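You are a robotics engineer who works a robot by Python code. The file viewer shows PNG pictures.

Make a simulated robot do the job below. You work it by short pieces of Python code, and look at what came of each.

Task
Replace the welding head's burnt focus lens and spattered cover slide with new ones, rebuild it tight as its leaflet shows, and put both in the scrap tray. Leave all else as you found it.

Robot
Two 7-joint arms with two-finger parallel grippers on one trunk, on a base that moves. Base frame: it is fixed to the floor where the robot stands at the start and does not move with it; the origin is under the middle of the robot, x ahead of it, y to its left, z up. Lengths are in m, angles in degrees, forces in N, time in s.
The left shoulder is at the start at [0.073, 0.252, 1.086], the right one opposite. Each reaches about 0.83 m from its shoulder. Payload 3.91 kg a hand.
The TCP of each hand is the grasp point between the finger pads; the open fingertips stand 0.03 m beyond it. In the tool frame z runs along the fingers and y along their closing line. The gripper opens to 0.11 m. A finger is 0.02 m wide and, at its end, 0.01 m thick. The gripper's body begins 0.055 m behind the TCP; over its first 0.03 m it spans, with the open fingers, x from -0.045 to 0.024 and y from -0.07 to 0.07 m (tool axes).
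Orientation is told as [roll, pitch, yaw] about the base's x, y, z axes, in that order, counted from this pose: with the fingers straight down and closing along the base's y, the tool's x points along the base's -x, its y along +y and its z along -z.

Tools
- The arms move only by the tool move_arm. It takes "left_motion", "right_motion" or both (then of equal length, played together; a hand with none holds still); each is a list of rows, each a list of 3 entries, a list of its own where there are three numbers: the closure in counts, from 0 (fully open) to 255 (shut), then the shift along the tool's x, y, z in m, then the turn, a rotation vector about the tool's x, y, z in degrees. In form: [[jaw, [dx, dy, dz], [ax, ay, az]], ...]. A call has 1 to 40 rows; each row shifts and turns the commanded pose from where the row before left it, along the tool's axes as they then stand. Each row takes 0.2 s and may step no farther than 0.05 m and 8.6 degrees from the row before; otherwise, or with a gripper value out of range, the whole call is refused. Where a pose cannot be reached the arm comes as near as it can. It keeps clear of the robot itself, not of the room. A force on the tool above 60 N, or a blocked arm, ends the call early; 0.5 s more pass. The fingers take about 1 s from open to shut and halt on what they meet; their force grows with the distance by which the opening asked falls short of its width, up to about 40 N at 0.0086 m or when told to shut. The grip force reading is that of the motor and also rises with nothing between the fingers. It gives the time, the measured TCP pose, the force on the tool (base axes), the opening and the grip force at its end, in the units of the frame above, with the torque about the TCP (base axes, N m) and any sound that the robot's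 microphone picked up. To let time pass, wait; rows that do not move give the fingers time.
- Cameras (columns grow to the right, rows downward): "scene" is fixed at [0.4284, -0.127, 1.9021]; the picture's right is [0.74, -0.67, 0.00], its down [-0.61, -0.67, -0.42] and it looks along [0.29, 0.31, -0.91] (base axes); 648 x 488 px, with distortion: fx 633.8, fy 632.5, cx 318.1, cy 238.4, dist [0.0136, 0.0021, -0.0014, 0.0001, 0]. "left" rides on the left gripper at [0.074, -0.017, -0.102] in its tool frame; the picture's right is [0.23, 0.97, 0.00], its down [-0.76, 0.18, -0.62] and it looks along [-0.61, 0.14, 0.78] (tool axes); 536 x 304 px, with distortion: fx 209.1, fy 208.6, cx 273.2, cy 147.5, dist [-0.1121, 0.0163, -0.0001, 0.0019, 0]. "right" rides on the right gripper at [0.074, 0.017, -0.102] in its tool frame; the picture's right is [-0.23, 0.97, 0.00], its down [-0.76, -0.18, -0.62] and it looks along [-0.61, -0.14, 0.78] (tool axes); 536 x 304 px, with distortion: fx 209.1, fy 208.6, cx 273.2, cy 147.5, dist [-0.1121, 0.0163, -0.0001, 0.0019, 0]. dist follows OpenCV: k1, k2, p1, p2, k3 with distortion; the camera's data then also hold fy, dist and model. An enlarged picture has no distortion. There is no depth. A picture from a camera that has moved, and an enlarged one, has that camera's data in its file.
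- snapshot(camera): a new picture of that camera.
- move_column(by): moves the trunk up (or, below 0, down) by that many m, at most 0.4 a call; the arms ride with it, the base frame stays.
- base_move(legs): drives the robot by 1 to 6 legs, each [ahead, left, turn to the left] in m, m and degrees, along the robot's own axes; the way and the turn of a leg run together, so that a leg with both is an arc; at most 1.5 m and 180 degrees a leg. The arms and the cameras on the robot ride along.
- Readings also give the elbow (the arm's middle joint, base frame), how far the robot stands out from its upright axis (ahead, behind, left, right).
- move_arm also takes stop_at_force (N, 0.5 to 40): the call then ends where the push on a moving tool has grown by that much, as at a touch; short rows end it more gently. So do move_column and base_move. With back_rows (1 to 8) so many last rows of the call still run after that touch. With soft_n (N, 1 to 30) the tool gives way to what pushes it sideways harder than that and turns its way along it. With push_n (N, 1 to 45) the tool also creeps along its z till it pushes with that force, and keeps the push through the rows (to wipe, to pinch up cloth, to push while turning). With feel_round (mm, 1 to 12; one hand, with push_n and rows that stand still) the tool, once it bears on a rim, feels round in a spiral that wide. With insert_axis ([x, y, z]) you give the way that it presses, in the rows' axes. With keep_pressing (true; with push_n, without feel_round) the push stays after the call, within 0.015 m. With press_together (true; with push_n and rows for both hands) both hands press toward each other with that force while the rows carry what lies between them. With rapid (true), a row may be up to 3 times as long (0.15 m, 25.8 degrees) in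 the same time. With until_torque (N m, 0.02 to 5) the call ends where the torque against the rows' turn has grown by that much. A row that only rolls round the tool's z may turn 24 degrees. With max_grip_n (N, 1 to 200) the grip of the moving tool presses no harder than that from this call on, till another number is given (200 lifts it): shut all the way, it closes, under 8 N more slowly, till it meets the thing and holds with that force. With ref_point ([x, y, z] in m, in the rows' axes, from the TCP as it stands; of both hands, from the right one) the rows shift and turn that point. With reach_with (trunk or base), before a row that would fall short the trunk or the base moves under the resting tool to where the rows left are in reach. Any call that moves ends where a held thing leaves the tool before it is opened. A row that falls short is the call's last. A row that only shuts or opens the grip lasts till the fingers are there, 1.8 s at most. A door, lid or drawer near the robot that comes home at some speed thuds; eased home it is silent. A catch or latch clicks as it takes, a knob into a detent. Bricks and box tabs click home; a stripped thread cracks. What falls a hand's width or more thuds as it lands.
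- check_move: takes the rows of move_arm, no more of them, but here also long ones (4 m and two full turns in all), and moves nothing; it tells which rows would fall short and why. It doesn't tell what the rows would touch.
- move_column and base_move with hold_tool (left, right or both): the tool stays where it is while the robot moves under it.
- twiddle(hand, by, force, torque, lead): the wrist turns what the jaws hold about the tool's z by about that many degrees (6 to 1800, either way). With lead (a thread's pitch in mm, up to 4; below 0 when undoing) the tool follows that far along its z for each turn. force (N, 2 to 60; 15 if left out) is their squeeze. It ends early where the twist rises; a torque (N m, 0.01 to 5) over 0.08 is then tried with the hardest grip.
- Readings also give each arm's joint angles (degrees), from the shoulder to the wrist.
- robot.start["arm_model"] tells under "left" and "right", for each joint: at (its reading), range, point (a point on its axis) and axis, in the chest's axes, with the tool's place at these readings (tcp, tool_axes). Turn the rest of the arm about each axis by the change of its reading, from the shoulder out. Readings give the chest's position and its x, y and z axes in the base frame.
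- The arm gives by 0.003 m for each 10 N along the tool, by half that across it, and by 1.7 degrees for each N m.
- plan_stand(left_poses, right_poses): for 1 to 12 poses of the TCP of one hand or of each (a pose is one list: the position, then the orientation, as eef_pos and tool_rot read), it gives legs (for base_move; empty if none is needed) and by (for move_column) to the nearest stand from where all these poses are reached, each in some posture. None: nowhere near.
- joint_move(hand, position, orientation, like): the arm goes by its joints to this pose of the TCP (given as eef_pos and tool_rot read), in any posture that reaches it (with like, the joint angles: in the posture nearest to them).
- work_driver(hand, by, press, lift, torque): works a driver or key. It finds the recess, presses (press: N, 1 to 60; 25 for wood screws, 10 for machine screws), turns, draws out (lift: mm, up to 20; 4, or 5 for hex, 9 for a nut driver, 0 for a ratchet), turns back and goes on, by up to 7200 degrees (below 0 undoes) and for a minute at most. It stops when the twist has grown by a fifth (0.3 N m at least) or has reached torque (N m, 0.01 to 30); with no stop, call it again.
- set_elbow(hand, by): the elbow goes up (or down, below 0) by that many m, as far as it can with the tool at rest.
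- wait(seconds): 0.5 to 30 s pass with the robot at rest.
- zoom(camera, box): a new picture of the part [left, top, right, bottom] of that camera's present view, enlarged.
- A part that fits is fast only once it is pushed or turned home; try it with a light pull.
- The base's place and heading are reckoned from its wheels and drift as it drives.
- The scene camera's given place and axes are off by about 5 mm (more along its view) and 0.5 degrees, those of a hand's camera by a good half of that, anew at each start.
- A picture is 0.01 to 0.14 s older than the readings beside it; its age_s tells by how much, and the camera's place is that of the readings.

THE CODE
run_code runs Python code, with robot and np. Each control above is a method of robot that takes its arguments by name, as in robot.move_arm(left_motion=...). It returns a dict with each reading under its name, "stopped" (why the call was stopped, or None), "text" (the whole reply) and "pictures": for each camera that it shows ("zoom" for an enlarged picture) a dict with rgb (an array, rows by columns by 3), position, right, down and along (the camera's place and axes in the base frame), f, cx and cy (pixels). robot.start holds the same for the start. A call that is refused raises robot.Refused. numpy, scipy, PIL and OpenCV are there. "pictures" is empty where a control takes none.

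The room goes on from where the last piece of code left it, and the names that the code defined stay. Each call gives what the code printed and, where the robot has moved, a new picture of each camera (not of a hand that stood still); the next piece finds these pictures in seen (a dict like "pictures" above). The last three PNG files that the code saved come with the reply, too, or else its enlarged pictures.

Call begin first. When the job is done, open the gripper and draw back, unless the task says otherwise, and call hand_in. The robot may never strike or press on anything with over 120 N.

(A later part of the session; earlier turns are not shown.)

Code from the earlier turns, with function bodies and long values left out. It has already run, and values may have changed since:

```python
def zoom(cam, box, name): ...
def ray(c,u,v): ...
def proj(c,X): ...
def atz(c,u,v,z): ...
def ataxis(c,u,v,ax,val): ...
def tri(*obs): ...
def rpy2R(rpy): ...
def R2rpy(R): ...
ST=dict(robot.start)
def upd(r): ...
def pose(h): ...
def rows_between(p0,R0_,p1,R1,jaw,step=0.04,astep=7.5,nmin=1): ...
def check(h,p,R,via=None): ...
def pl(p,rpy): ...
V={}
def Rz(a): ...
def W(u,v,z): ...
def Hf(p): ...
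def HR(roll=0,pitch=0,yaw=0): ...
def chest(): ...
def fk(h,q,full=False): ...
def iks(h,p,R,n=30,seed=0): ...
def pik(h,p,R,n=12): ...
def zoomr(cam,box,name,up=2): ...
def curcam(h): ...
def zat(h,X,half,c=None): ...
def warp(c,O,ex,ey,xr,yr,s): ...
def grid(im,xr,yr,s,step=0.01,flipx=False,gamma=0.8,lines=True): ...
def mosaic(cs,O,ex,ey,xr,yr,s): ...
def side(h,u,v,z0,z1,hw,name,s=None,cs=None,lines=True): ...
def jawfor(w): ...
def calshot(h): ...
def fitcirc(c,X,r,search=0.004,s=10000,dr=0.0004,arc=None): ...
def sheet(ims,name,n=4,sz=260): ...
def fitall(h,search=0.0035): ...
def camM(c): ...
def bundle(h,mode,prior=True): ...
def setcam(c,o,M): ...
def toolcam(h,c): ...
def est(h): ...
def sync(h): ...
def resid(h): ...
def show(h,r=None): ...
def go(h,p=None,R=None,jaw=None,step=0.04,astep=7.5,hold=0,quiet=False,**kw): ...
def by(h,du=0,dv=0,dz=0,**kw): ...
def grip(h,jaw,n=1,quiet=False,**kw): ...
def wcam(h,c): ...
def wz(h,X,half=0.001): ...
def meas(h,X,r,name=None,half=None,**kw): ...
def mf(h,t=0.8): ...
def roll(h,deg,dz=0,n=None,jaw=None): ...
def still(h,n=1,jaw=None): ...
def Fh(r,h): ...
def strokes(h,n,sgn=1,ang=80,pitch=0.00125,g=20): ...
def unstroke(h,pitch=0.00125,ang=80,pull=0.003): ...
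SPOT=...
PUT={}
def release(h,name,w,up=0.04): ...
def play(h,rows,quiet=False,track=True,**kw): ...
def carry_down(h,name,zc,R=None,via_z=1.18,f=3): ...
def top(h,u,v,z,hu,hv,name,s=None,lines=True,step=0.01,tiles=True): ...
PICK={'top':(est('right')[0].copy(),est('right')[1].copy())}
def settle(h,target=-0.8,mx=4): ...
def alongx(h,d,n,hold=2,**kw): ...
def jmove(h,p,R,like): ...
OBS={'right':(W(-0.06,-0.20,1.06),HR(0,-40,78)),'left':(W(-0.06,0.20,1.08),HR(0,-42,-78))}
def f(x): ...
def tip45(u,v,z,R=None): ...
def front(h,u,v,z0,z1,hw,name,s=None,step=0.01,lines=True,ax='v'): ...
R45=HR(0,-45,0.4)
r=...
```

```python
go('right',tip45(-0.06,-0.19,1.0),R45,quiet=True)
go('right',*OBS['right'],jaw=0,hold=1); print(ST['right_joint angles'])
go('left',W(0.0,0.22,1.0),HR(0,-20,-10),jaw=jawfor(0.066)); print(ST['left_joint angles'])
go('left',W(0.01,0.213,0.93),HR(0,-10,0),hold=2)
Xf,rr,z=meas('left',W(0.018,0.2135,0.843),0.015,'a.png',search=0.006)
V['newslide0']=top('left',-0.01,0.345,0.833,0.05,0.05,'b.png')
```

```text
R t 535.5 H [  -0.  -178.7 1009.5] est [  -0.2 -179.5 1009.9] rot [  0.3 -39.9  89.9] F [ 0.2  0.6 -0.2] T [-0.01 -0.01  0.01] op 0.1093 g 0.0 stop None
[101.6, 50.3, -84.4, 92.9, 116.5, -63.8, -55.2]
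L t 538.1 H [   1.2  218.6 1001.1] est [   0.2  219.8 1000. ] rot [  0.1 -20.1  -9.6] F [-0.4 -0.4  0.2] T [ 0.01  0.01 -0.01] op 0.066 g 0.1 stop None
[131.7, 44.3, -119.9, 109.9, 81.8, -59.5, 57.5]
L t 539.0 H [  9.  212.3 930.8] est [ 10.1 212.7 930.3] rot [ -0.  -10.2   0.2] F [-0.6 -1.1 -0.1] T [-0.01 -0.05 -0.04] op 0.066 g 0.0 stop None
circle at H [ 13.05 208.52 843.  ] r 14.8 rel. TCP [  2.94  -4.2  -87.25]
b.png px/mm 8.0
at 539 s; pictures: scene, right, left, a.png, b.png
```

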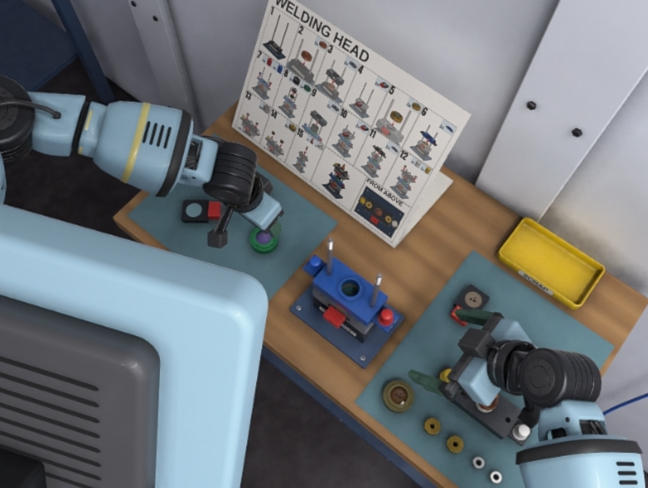

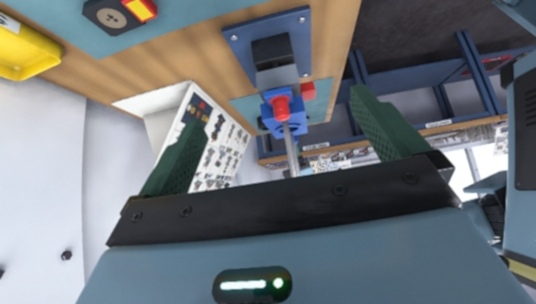

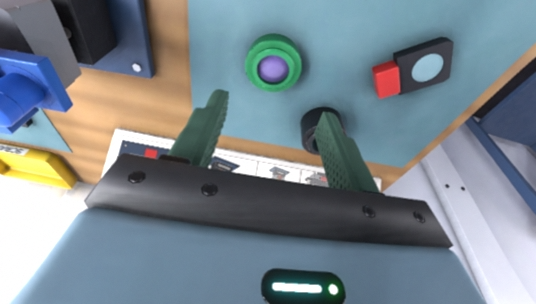

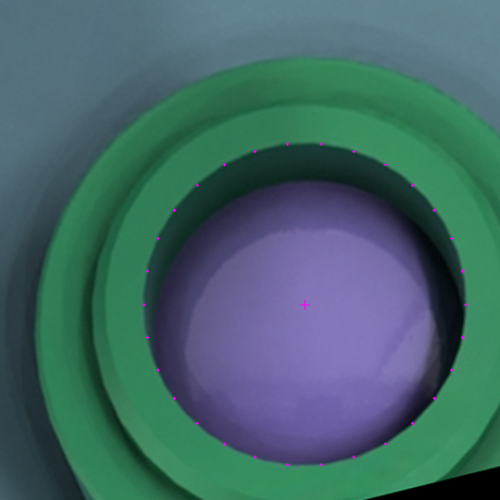

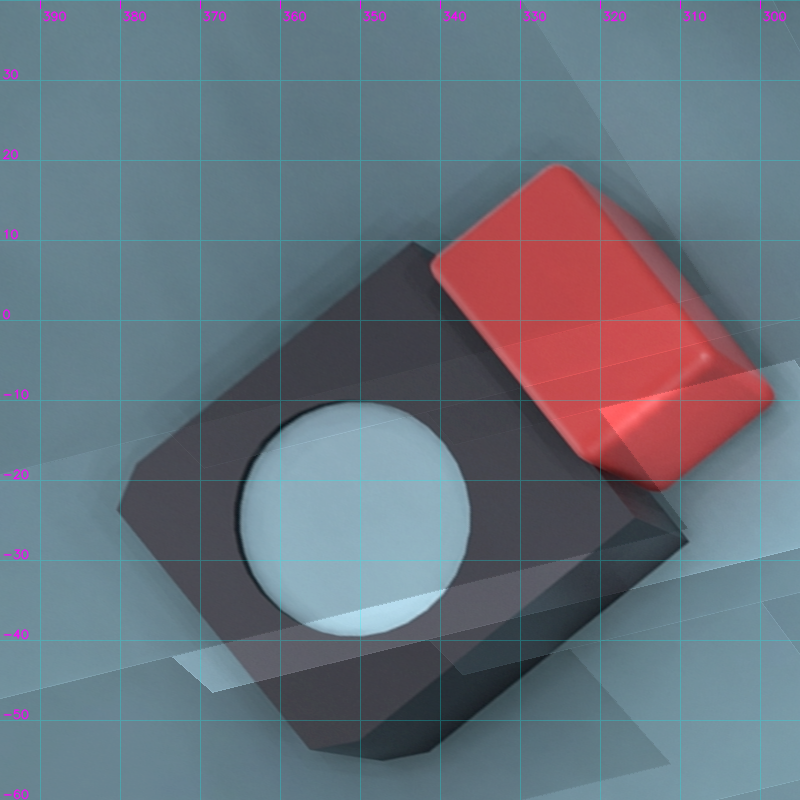

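```python
go('left',tip45(0.012,0.2085,0.89),R45,quiet=True)
go('left',tip45(0.016,0.2085,0.85),R45,step=0.01,hold=1)
r=go('left',tip45(0.018,0.2085,0.832),R45,step=0.002,stop_at_force=3,hold=2)
_=front('left',0.013,0.2085,0.81,0.87,0.055,'a.png',lines=False,step=0.005)
zoom('scene',[225,200,300,270],'b.png');
```

```text
L t 541.9 H [ -5.7 208.5 873.2] est [ -5.8 208.3 872.2] rot [ -0.5 -45.1   1.1] F [ 0.2  0.4 -0.3] T [-0.01 -0.01  0.01] op 0.066 g 0.2 stop None
L t 544.5 H [ -4.6 207.9 854.5] est [ -4.1 208.2 854.1] rot [ -0.5 -45.1   1.1] F [0.4 0.8 0.4] T [-0.01 -0.03  0.03] op 0.066 g 0.1 stop None
a.png px/mm 10.0 cam [-0.127   0.1892  0.8747]
at 545 s; pictures: scene, left, a.png, b.png
```

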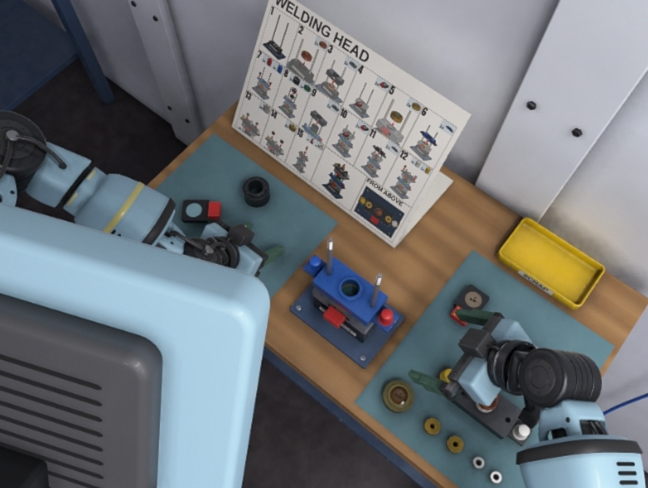

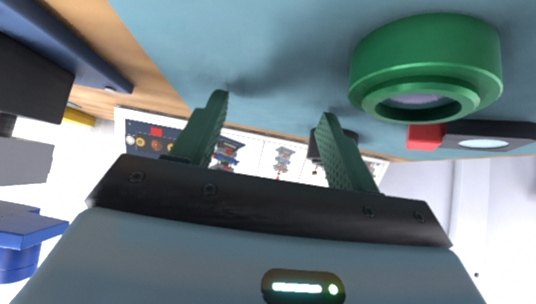

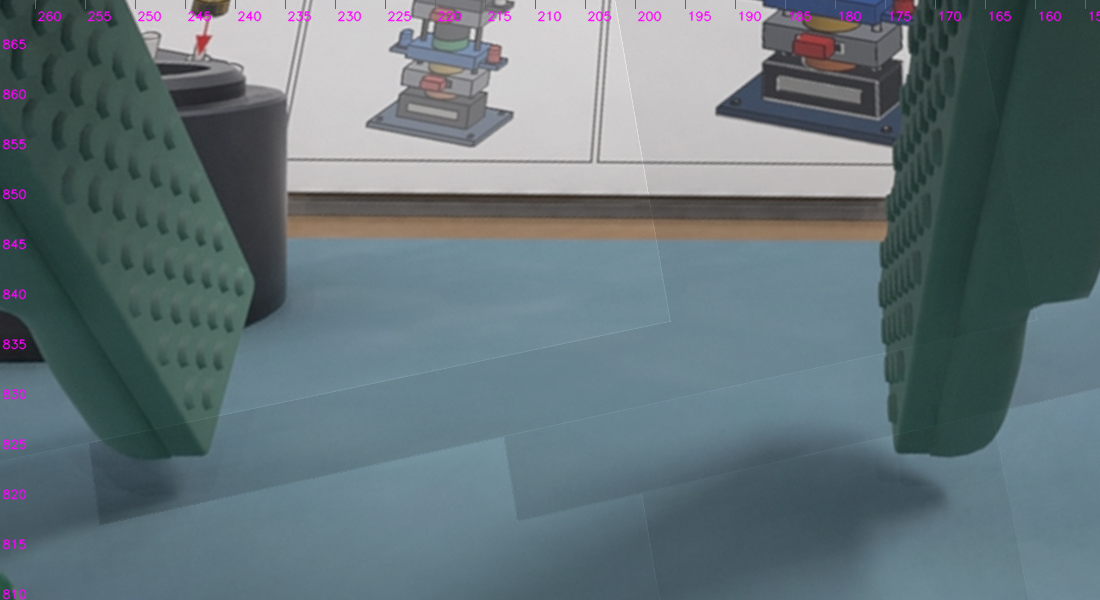

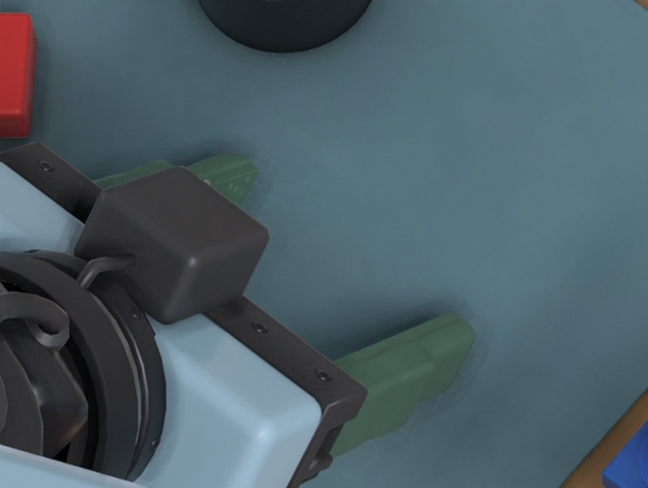

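```python
print(ST['text'])
c=wcam('left',seen['left']); print(Hf(atz(c,421,101,0.843)))
```

```text
time: 544.5
left_eef_pos: [0.67, 0.302, 0.8545]
left_tool_rot: [-0.5, -45.1, 9.2]
left_force: [0.3, 0.9, 0.4]
left_mean force: [-0.3, -0.09, -0.07]
left_ft_torque: [-0.01, -0.03, 0.03]
left_opening: 0.066
left_grip_force: 0.1
left_joint angles: [105.9, 41.1, -123.5, 113.4, 17.8, -61.1, 107.2]
left_elbow: [0.4266, 0.5146, 1.1583]
right_eef_pos: [0.7293, -0.08, 1.0094]
right_tool_rot: [0.2, -40.0, 98.0]
right_force: [0.3, -0.3, -0.1]
right_mean force: [-0.33, -0.84, 0.33]
right_ft_torque: [0.0, 0.04, -0.02]
right_opening: 0.1093
right_grip_force: 0.0
right_joint angles: [101.8, 50.4, -84.4, 93.1, 116.4, -63.8, -55.0]
right_elbow: [0.5305, -0.4196, 1.1627]
left joints allow a turn about the tool's z of: [300.0, -170.0]
trunk travel left (down, up): [-0.453, 0.061]
robot x, y, heading: [0.1854, 0.0233, 8.3]
stands out: [0.596, 0.28, 0.528, 0.56]
chest position: [0.2107, 0.0265, 1.2007]
chest axes: [[0.9277, 0.1375, -0.3472], [-0.1466, 0.9892, 0.0], [0.3435, 0.0509, 0.9378]]
[-0.0715  0.2451  0.843 ]
at 545 s; pictures: none, as the robot has not moved
```

```python
by('left',dz=0.09,step=0.01)
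go('left',tip45(-0.03,0.24,0.95),R45,step=0.015,quiet=True)
go('left',W(-0.05,0.245,0.97),HR(0,-15,0),step=0.015,astep=4,hold=2); print(ST['left_joint angles'])
V['mat2']=top('left',-0.02,0.28,0.843,0.11,0.13,'b.png',tiles=False)
```

```text
L t 546.8 H [ -4.1 208.  945.8] est [ -3.9 208.1 944.5] rot [ -0.5 -45.1   1.1] F [-0.  -0.1  0.9] T [0.02 0.01 0.01] op 0.066 g 0.0 stop None
L t 550.5 H [-50.8 244.2 971.2] est [-50.2 244.8 970.2] rot [  0.  -15.1   0.1] F [0.4 0.2 0. ] T [0.03 0.05 0.  ] op 0.066 g 0.2 stop None
[128.6, 49.6, -120.8, 117.4, 78.2, -64.0, 69.8]
b.png px/mm 3.6363636363636367
at 551 s; pictures: scene, left, b.png
```

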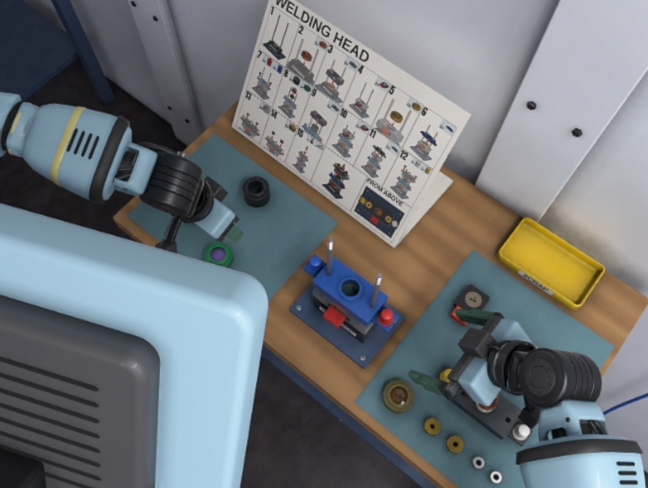

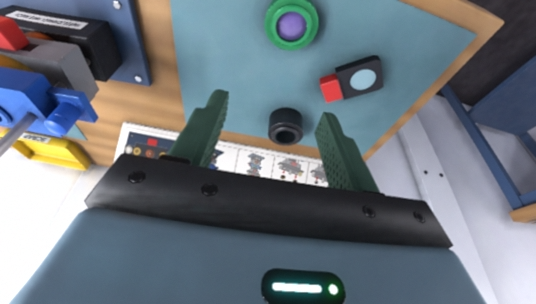

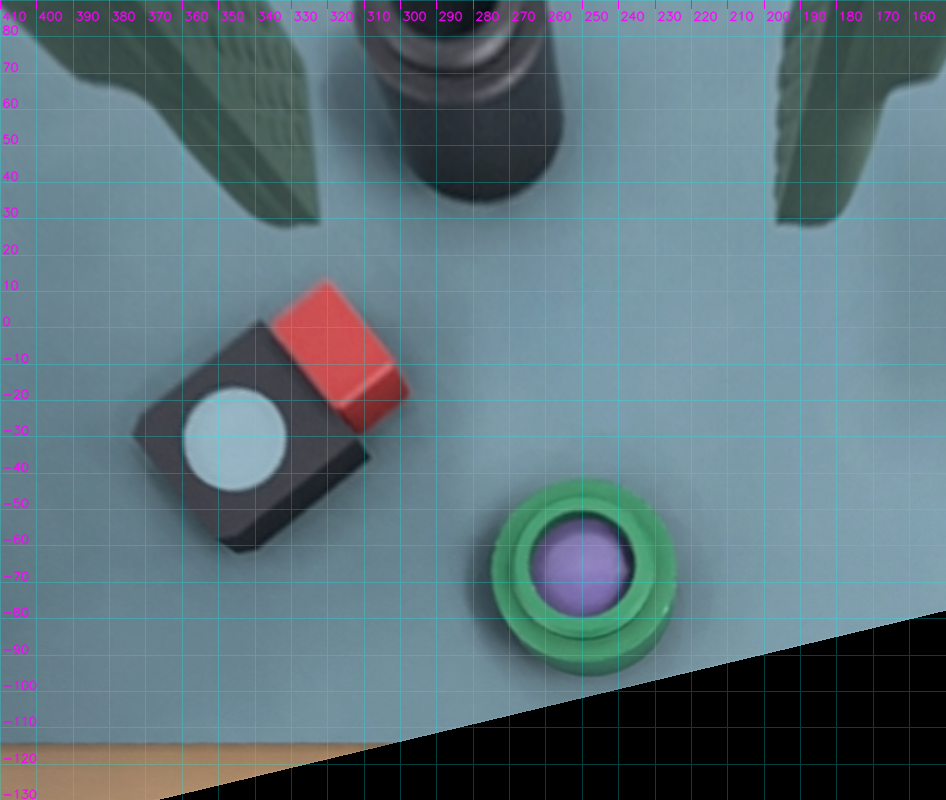

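```python
Xf,rr,z=meas('left',W(-0.0653,0.25,0.843),0.015,'c.png',search=0.004)
lu,lv,_=Hf(Xf)
print(check('left',tip45(lu,lv,0.94),R45))
go('left',tip45(lu,lv,0.94),R45,step=0.01,astep=3,hold=1); print(ST['left_joint angles'])
go('left',tip45(lu,lv,0.87),R45,step=0.008,hold=2); print(ST['left_joint angles'])
_=front('left',lu,lv,0.81,0.87,0.055,'a.png',lines=False,step=0.005)
```

```text
circle at H [-64.78 250.3  843.  ] r 14.9 rel. TCP [ -14.61    5.48 -127.17]
every row is in reach
L t 553.1 H [-87.  248.8 961.4] est [-86.9 250.2 962. ] rot [  0.1 -44.9   0.1] F [-0.  -0.1  0.1] T [ 0.01 -0.01 -0.02] op 0.066 g 0.0 stop None
[118.9, 59.7, -122.8, 139.5, 25.2, -70.3, 98.2]
L t 555.4 H [-87.1 250.3 892.6] est [-86.7 250.3 892.1] rot [  0.1 -44.9   0.1] F [0.4 0.5 0.2] T [-0.05  0.04  0.02] op 0.066 g 0.1 stop None
[106.2, 57.0, -123.0, 133.1, 12.8, -68.4, 102.7]
a.png px/mm 10.0 cam [-0.2096  0.2316  0.9128]
at 555 s; pictures: scene, left, c.png, a.png
```

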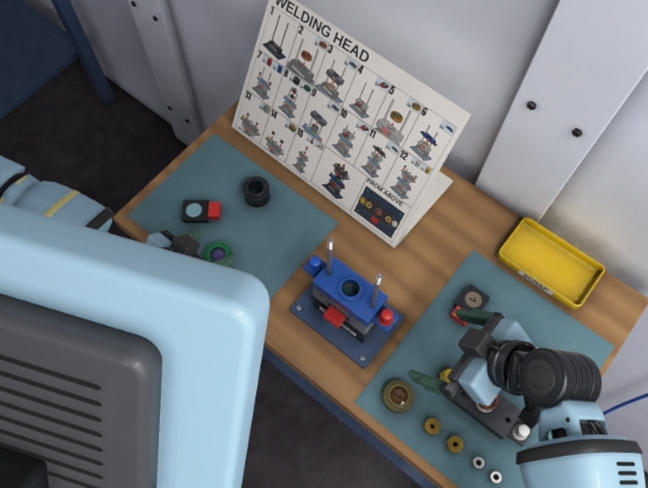

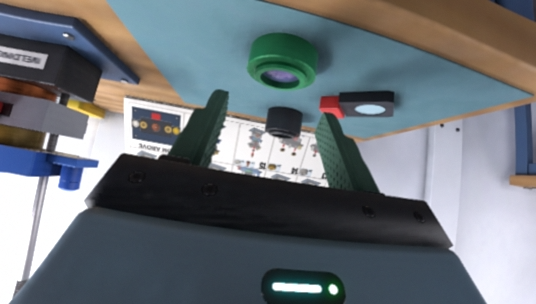

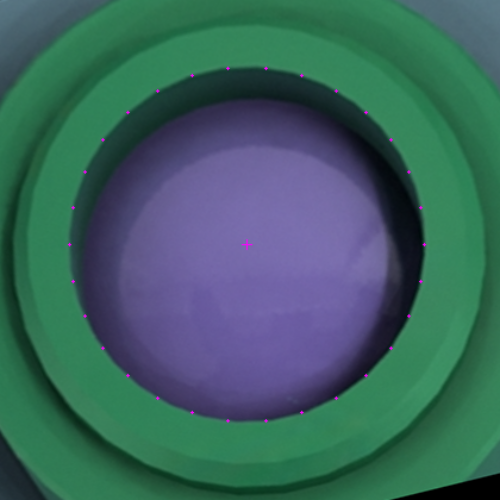

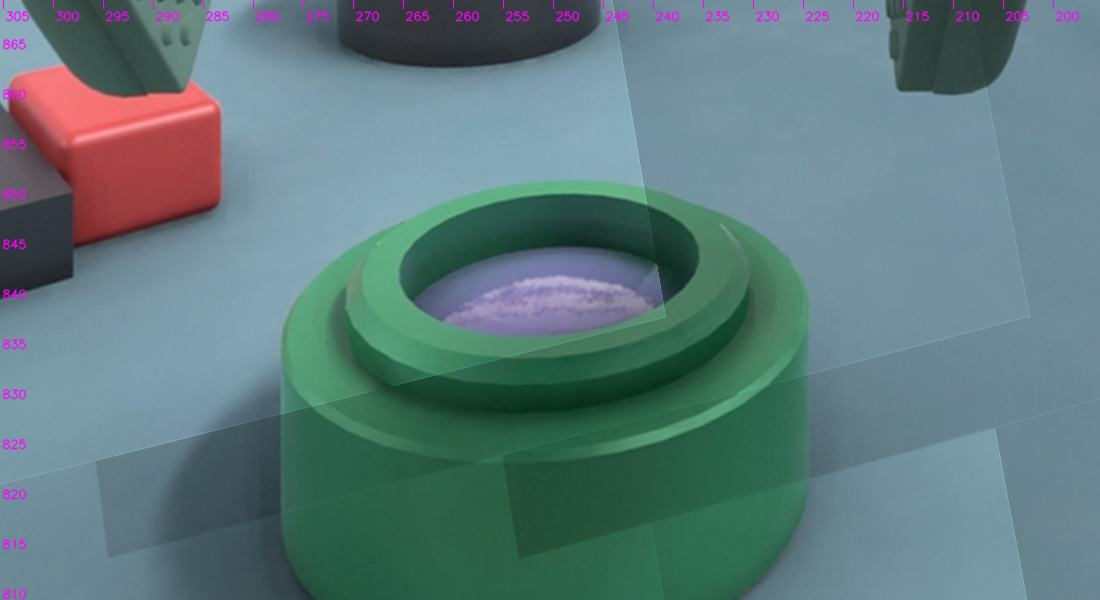

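```python
r=go('left',tip45(lu+0.0045,lv,0.8325),R45,step=0.003,stop_at_force=3,hold=2)
_=front('left',lu,lv,0.81,0.87,0.055,'a.png',lines=False,step=0.005)
if not r['stopped']:
    grip('left',255,2,max_grip_n=20)
    PICK['nlens']=(est('left')[0].copy(),est('left')[1].copy())
    _=front('left',lu,lv,0.81,0.87,0.055,'b.png',lines=False,step=0.005)
    by('left',dz=0.03,step=0.005,hold=1)
```

```text
L t 558.6 H [-83.6 249.9 854. ] est [-82.5 250.2 854.4] rot [  0.1 -44.8   0.1] F [-0.6 -0.1  0.3] T [ 0.03 -0.    0.02] op 0.066 g 0.0 stop None
a.png px/mm 10.0 cam [-0.2054  0.2315  0.8751]
L t 560.0 H [-83.6 249.8 854. ] est [-82.5 250.2 854.4] rot [  0.  -44.8   0.1] F [0.6 0.6 0. ] T [-0.04  0.01 -0.03] op 0.0503 g 17.6 stop None
b.png px/mm 10.0 cam [-0.2054  0.2315  0.8751]
L t 561.6 H [-83.  250.5 884. ] est [-82.7 250.1 884.4] rot [  0.1 -44.8   0.1] F [-0.1  0.3 -0.7] T [-0.01  0.    0.01] op 0.0503 g 17.3 stop None
at 562 s; pictures: scene, left, a.png, b.png
```

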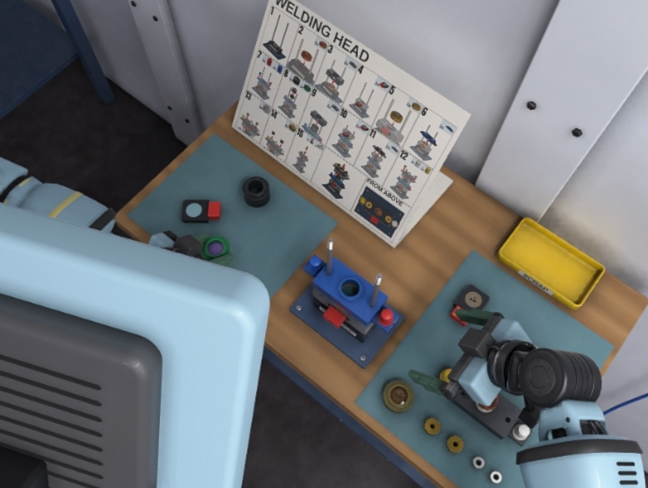

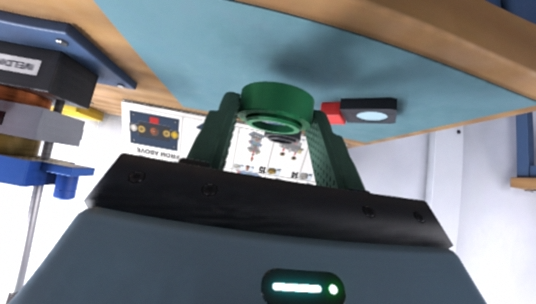

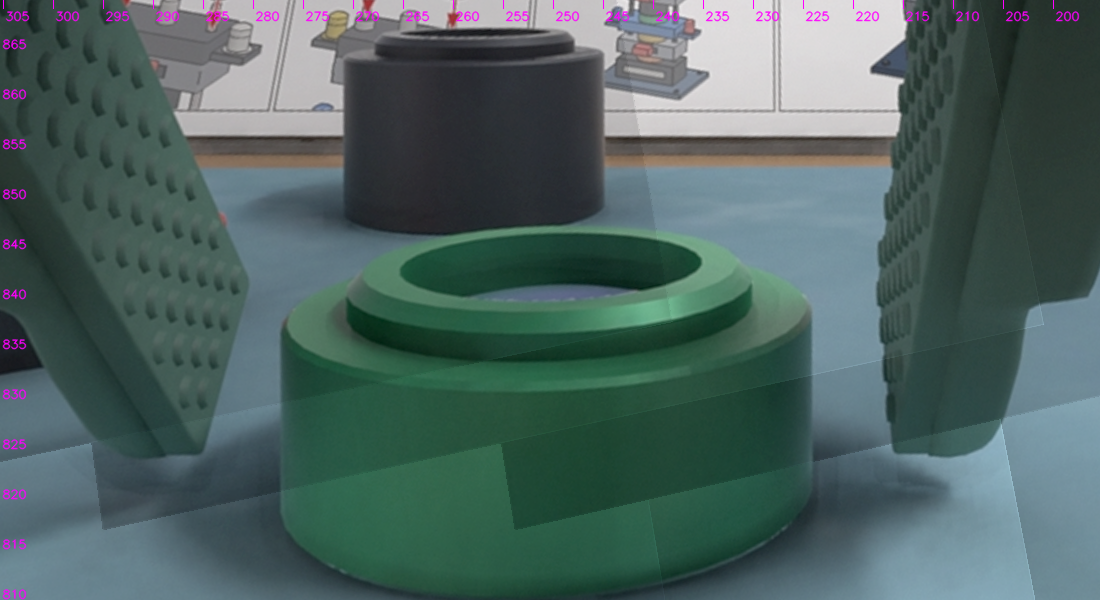

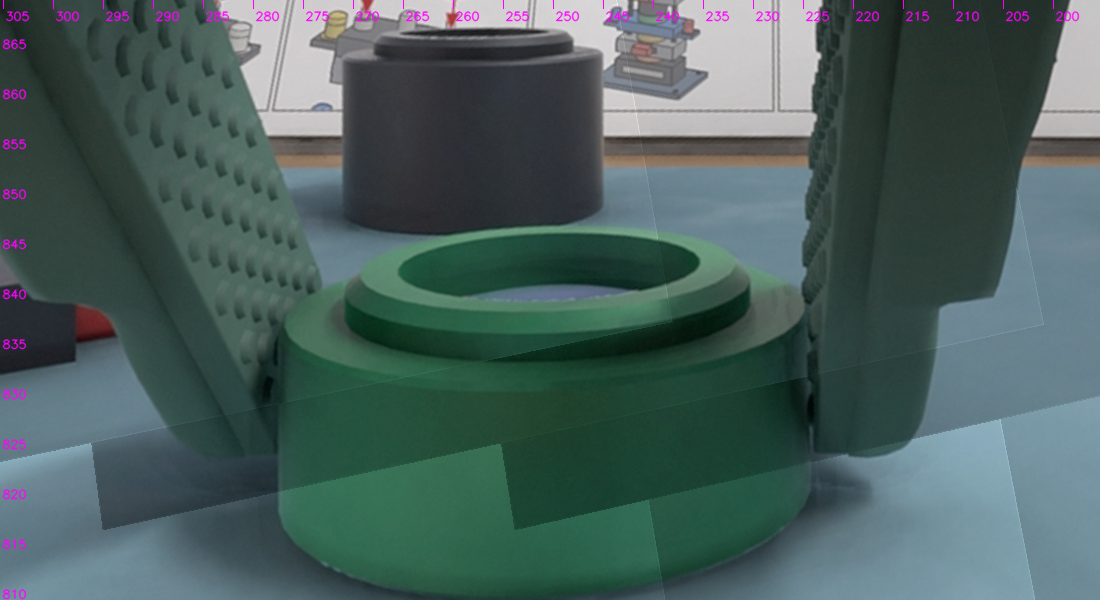

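```python
print(check('left',tip45(-0.05,0.17,0.95),R45))
go('left',tip45(-0.05,0.17,0.95),R45,step=0.015); print(ST['left_joint angles'])
go('left',tip45(-0.05,0.11,0.985),R45,step=0.015,quiet=True)
go('left',tip45(-0.05,0.0,0.985),R45,step=0.015,quiet=True)
go('left',tip45(-0.03,-0.0003,0.978),R45,step=0.005,hold=2); print(ST['left_joint angles'])
_=front('left',0.0,0,0.93,1.0,0.055,'a.png',lines=False,step=0.005)
_=front('right',-0.015,0,0.93,1.0,0.055,'b.png',ax='u',lines=False,step=0.005)
```

```text
every row is in reach
L t 563.5 H [-71.4 169.3 970.7] est [-72.3 169.5 971.6] rot [  0.1 -44.8   0.1] F [ 0.5 -0.3 -1.1] T [ 0.05  0.01 -0.02] op 0.0503 g 17.7 stop None
[112.7, 43.9, -111.8, 135.1, 31.2, -80.9, 102.6]
L t 568.4 H [-51.2   0.3 998.8] est [-51.8  -0.3 999.7] rot [  0.1 -45.2   0.2] F [ 0.7 -0.2  0.5] T [ 0.01  0.01 -0.03] op 0.0503 g 17.6 stop None
[111.5, 12.9, -102.8, 115.2, 42.2, -90.3, 107.1]
a.png px/mm 10.0 cam [-0.1747 -0.019   1.0204]
b.png px/mm 10.0 cam [-0.0171 -0.3024  1.0412]
at 568 s; pictures: scene, left, a.png, b.png
```

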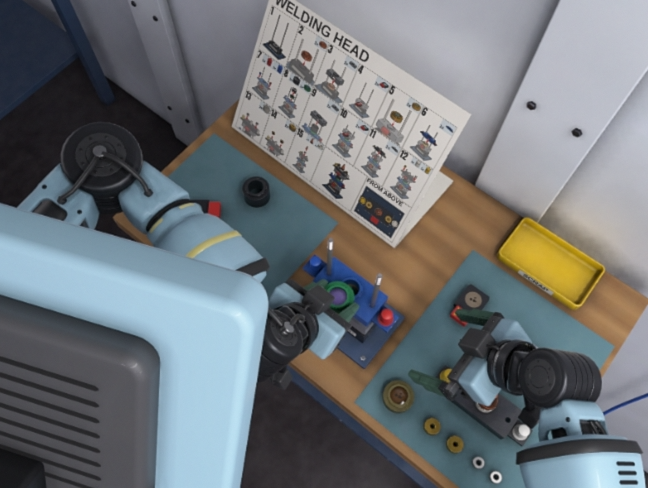

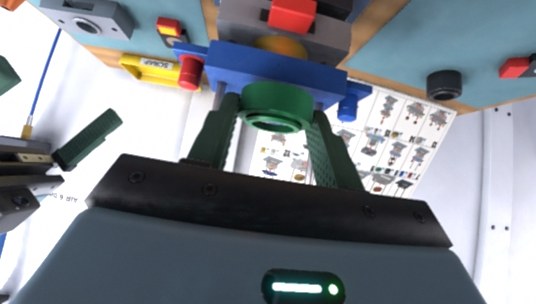

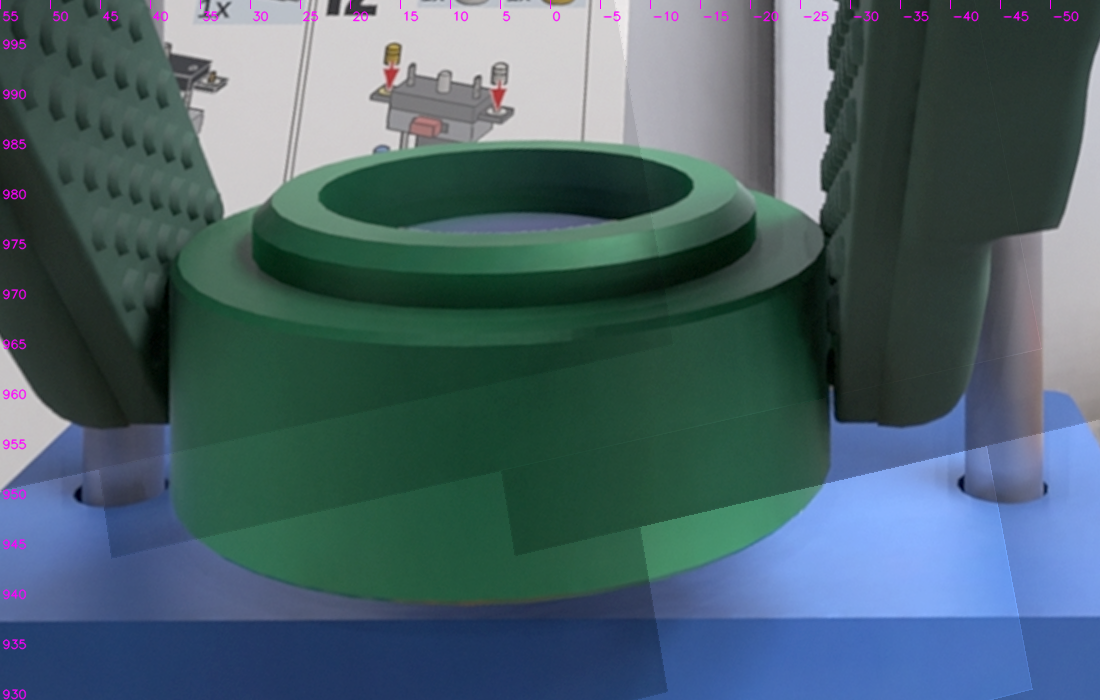

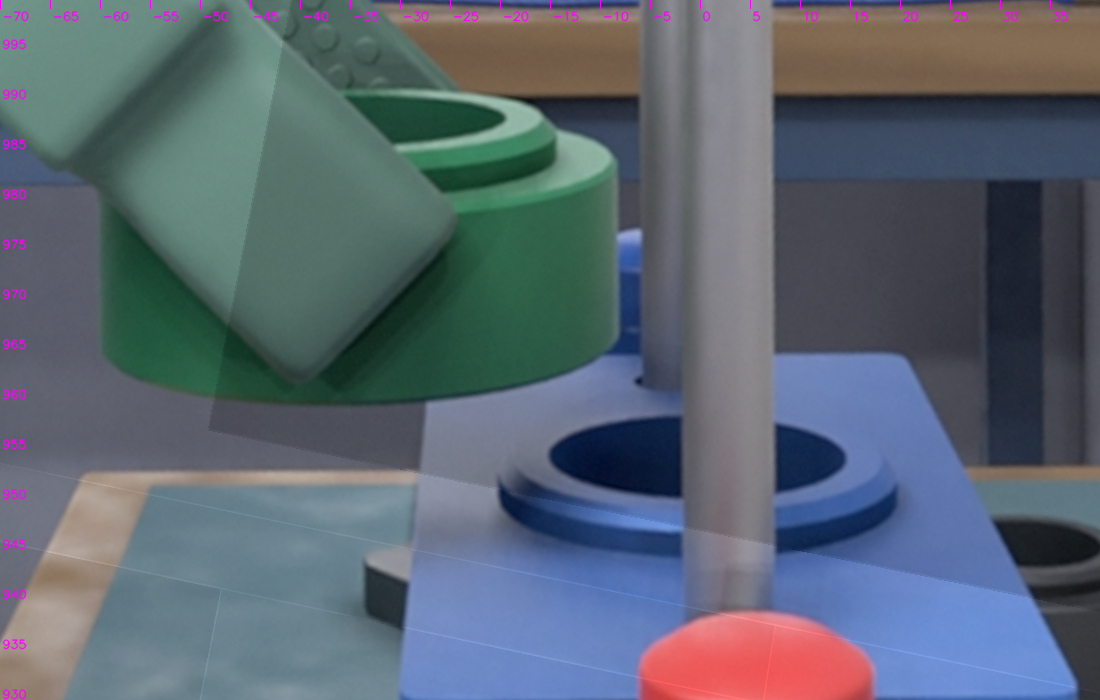

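```python
r=by('left',du=0.0339,dv=-0.0008,dz=-0.005,step=0.003,stop_at_force=3,hold=2)
_=front('left',0.0,0,0.93,1.0,0.055,'a.png',lines=False,step=0.005)
_=front('right',-0.015,0,0.93,1.0,0.055,'b.png',ax='u',lines=False,step=0.005)
```

```text
L t 571.4 H [-17.3  -0.2 995.3] est [-17.8  -0.9 994.8] rot [  0.1 -45.2   0.2] F [ 0.9 -0.2 -1.2] T [0.01 0.02 0.  ] op 0.0503 g 17.8 stop None
a.png px/mm 10.0 cam [-0.1408 -0.0195  1.0155]
b.png px/mm 10.0 cam [-0.0171 -0.3024  1.0412]
at 571 s; pictures: scene, left, a.png, b.png
```

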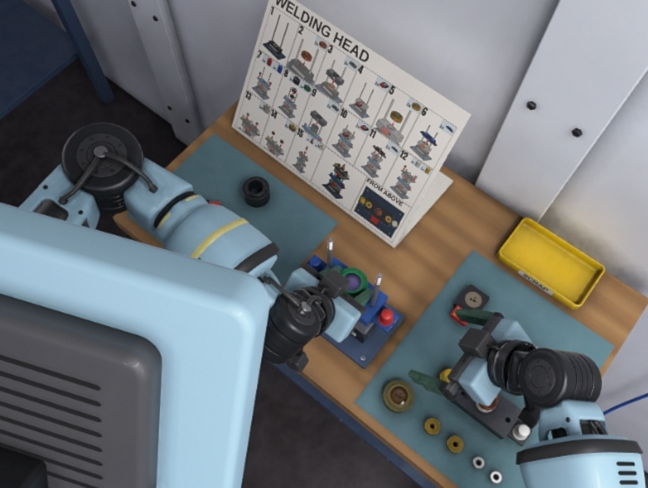

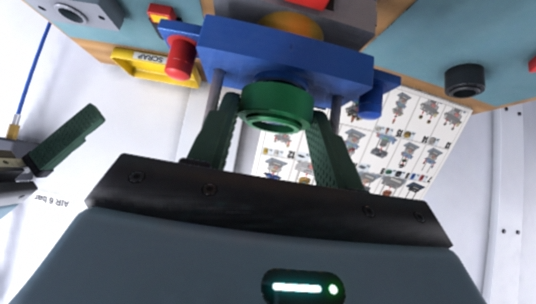

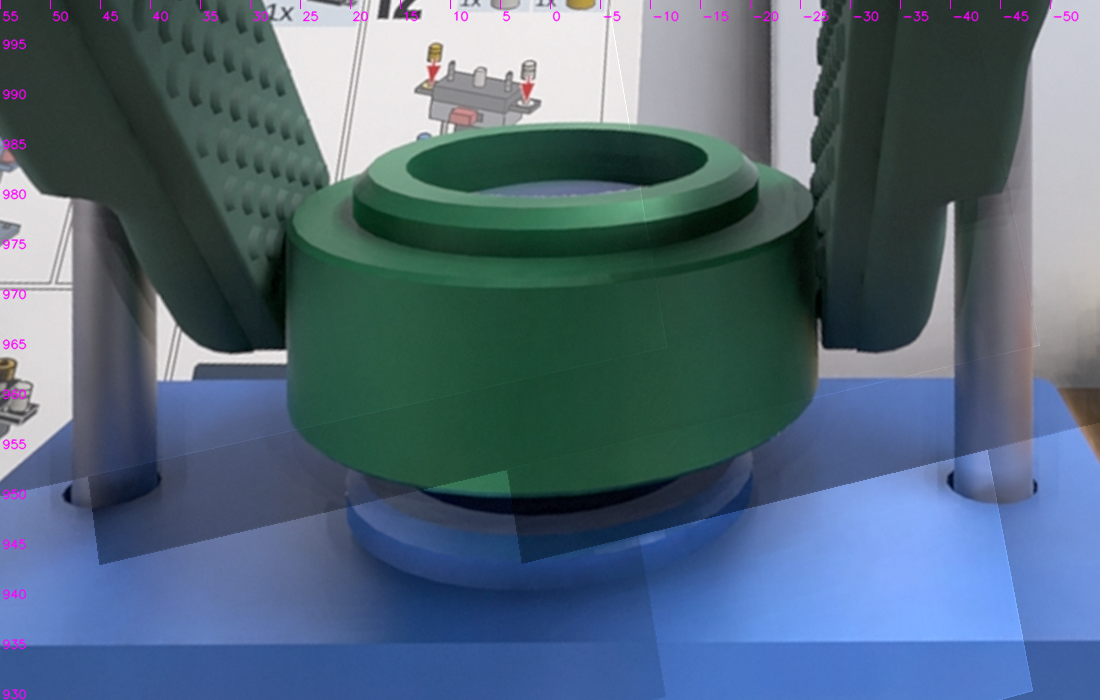

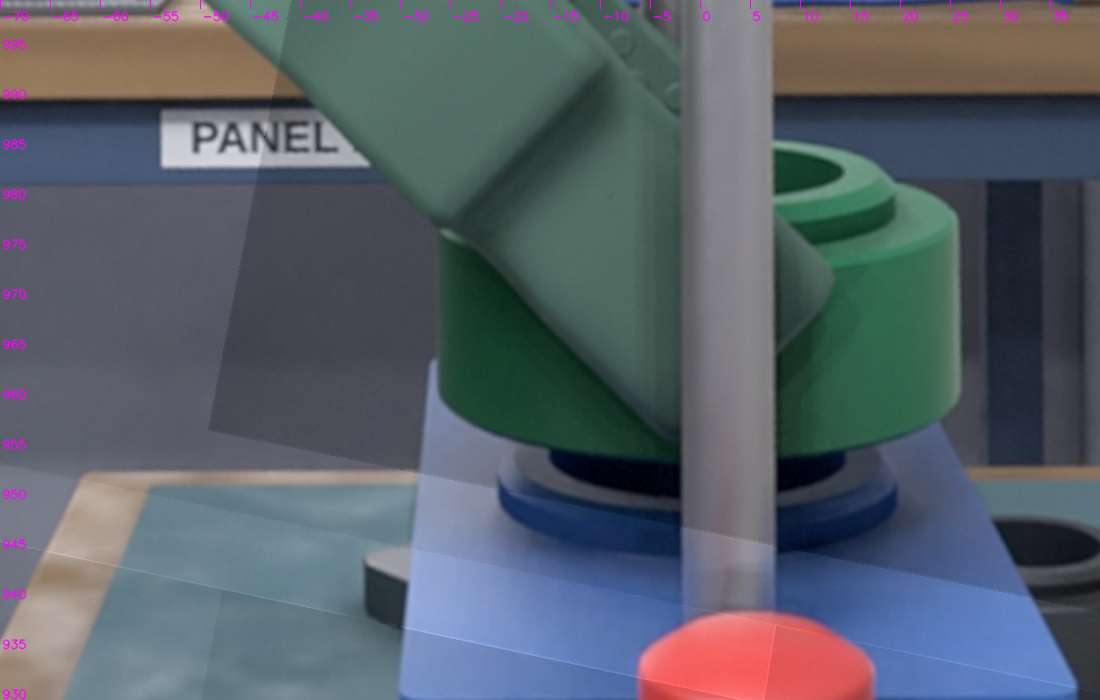

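```python
by('left',dv=0.0006,dz=-0.003,step=0.0015,quiet=True)
r=by('left',dz=-0.012,step=0.001,stop_at_force=4)
_=front('left',0.0,0,0.93,1.0,0.055,'a.png',lines=False,step=0.005)
_=front('right',-0.015,0,0.93,1.0,0.055,'b.png',ax='u',lines=False,step=0.005)
```

```text
L t 575.1 H [-16.8   0.1 984. ] est [-17.7  -0.3 984. ] rot [ -0.1 -45.2   0.3] F [-0.1  0.2  1.2] T [-0.03 -0.03  0.02] op 0.0503 g 17.1 stop stopped in row 12 (left hand): the force on the tool changed by as much as was asked; the commanded pose now lies on the row's line, as far along as the tool got
a.png px/mm 10.0 cam [-0.1406 -0.0189  1.0046]
b.png px/mm 10.0 cam [-0.0171 -0.3024  1.0412]
at 575 s; pictures: scene, left, a.png, b.png
```

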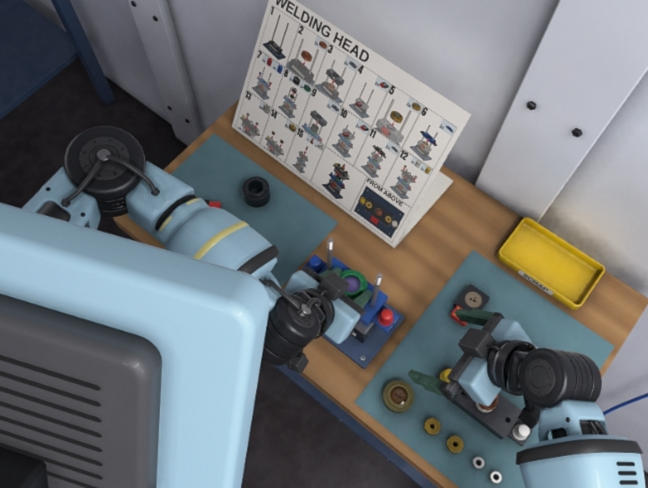

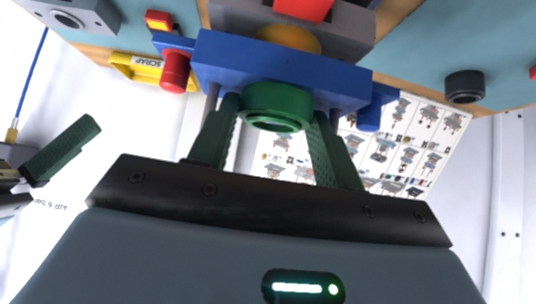

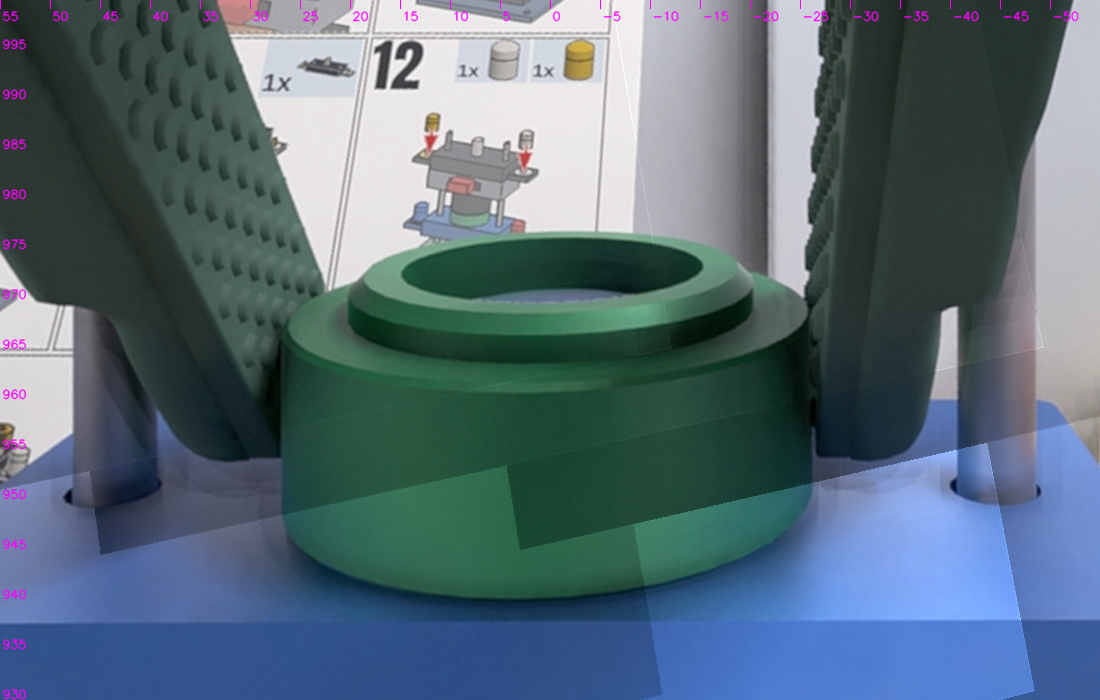

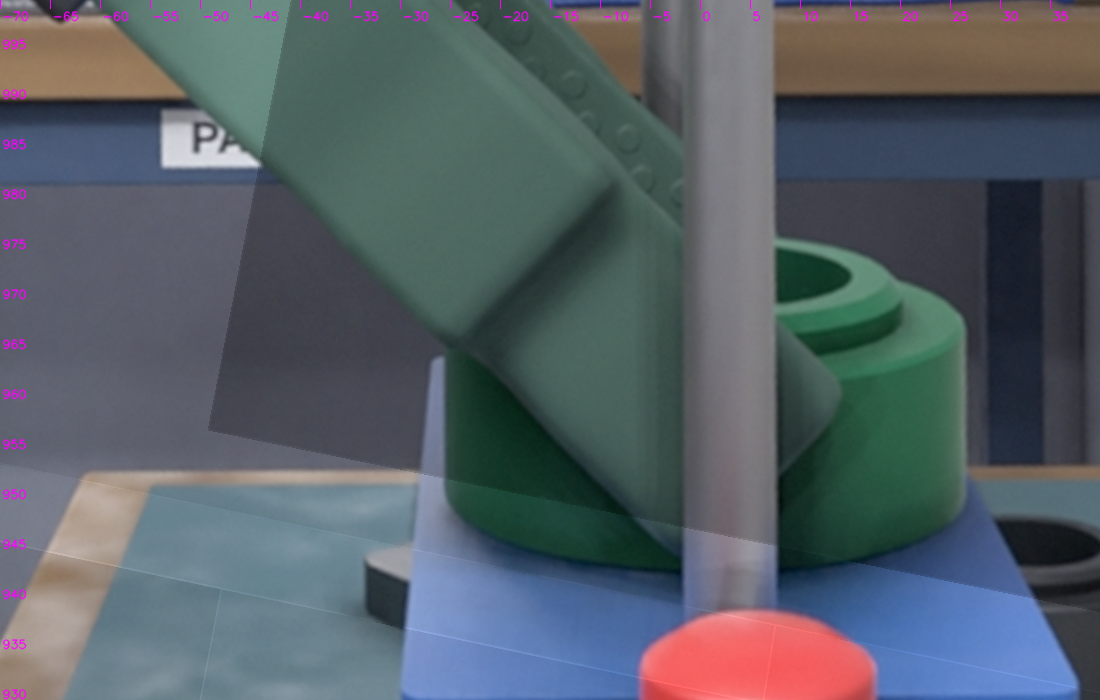

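```python
grip('left',jawfor(0.0548),3)
r=by('left',du=-0.02,dz=0.003,step=0.002,stop_at_force=3)
if not r['stopped']:
    by('left',du=-0.03,dz=0.015,step=0.008,hold=1)
    _=front('left',0.0,0,0.93,1.0,0.055,'a.png',lines=False,step=0.005)
    _=front('right',-0.015,0,0.93,1.0,0.055,'b.png',ax='u',lines=False,step=0.005)
    go('left',tip45(-0.05,0.11,0.99),R45,step=0.015,jaw=jawfor(0.066),quiet=True)
    go('left',tip45(-0.02,0.2,0.96),R45,step=0.015,quiet=True)
    go('left',tip45(0.07,0.285,0.90),R45,step=0.015,hold=2)
    _=front('left',0.080,0.285,0.81,0.88,0.055,'c.png',lines=False,step=0.005)
```

```text
L t 576.0 H [-17.1  -0.1 983.9] est [-17.7  -0.3 984. ] rot [ -0.1 -45.2   0.2] F [ 0.1 -0.6  0.1] T [-0.02  0.   -0.02] op 0.0545 g 0.0 stop None
L t 578.5 H [-37.2   0.2 987.1] est [-37.4  -0.2 987. ] rot [ -0.  -45.2   0.2] F [-0.1 -0.9 -0.1] T [-0.01 -0.01 -0.02] op 0.0545 g 0.0 stop None
L t 579.9 H [ -67.6   -1.5 1002.1] est [ -67.3   -0.4 1002. ] rot [ -0.1 -45.2   0.2] F [-0.4 -0.1  0.3] T [-0.02 -0.06  0.02] op 0.0545 g 0.2 stop None
a.png px/mm 10.0 cam [-0.1903 -0.0189  1.0224]
b.png px/mm 10.0 cam [-0.0171 -0.3024  1.0412]
L t 586.3 H [ 47.6 284.9 921.9] est [ 47.9 285.  921.8] rot [  0.  -45.3   0.6] F [ 0.1 -0.4  0.2] T [0.01 0.01 0.04] op 0.0663 g 0.1 stop None
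c.png px/mm 10.0 cam [-0.075   0.2662  0.9424]
at 586 s; pictures: scene, left, a.png, b.png, c.png
```

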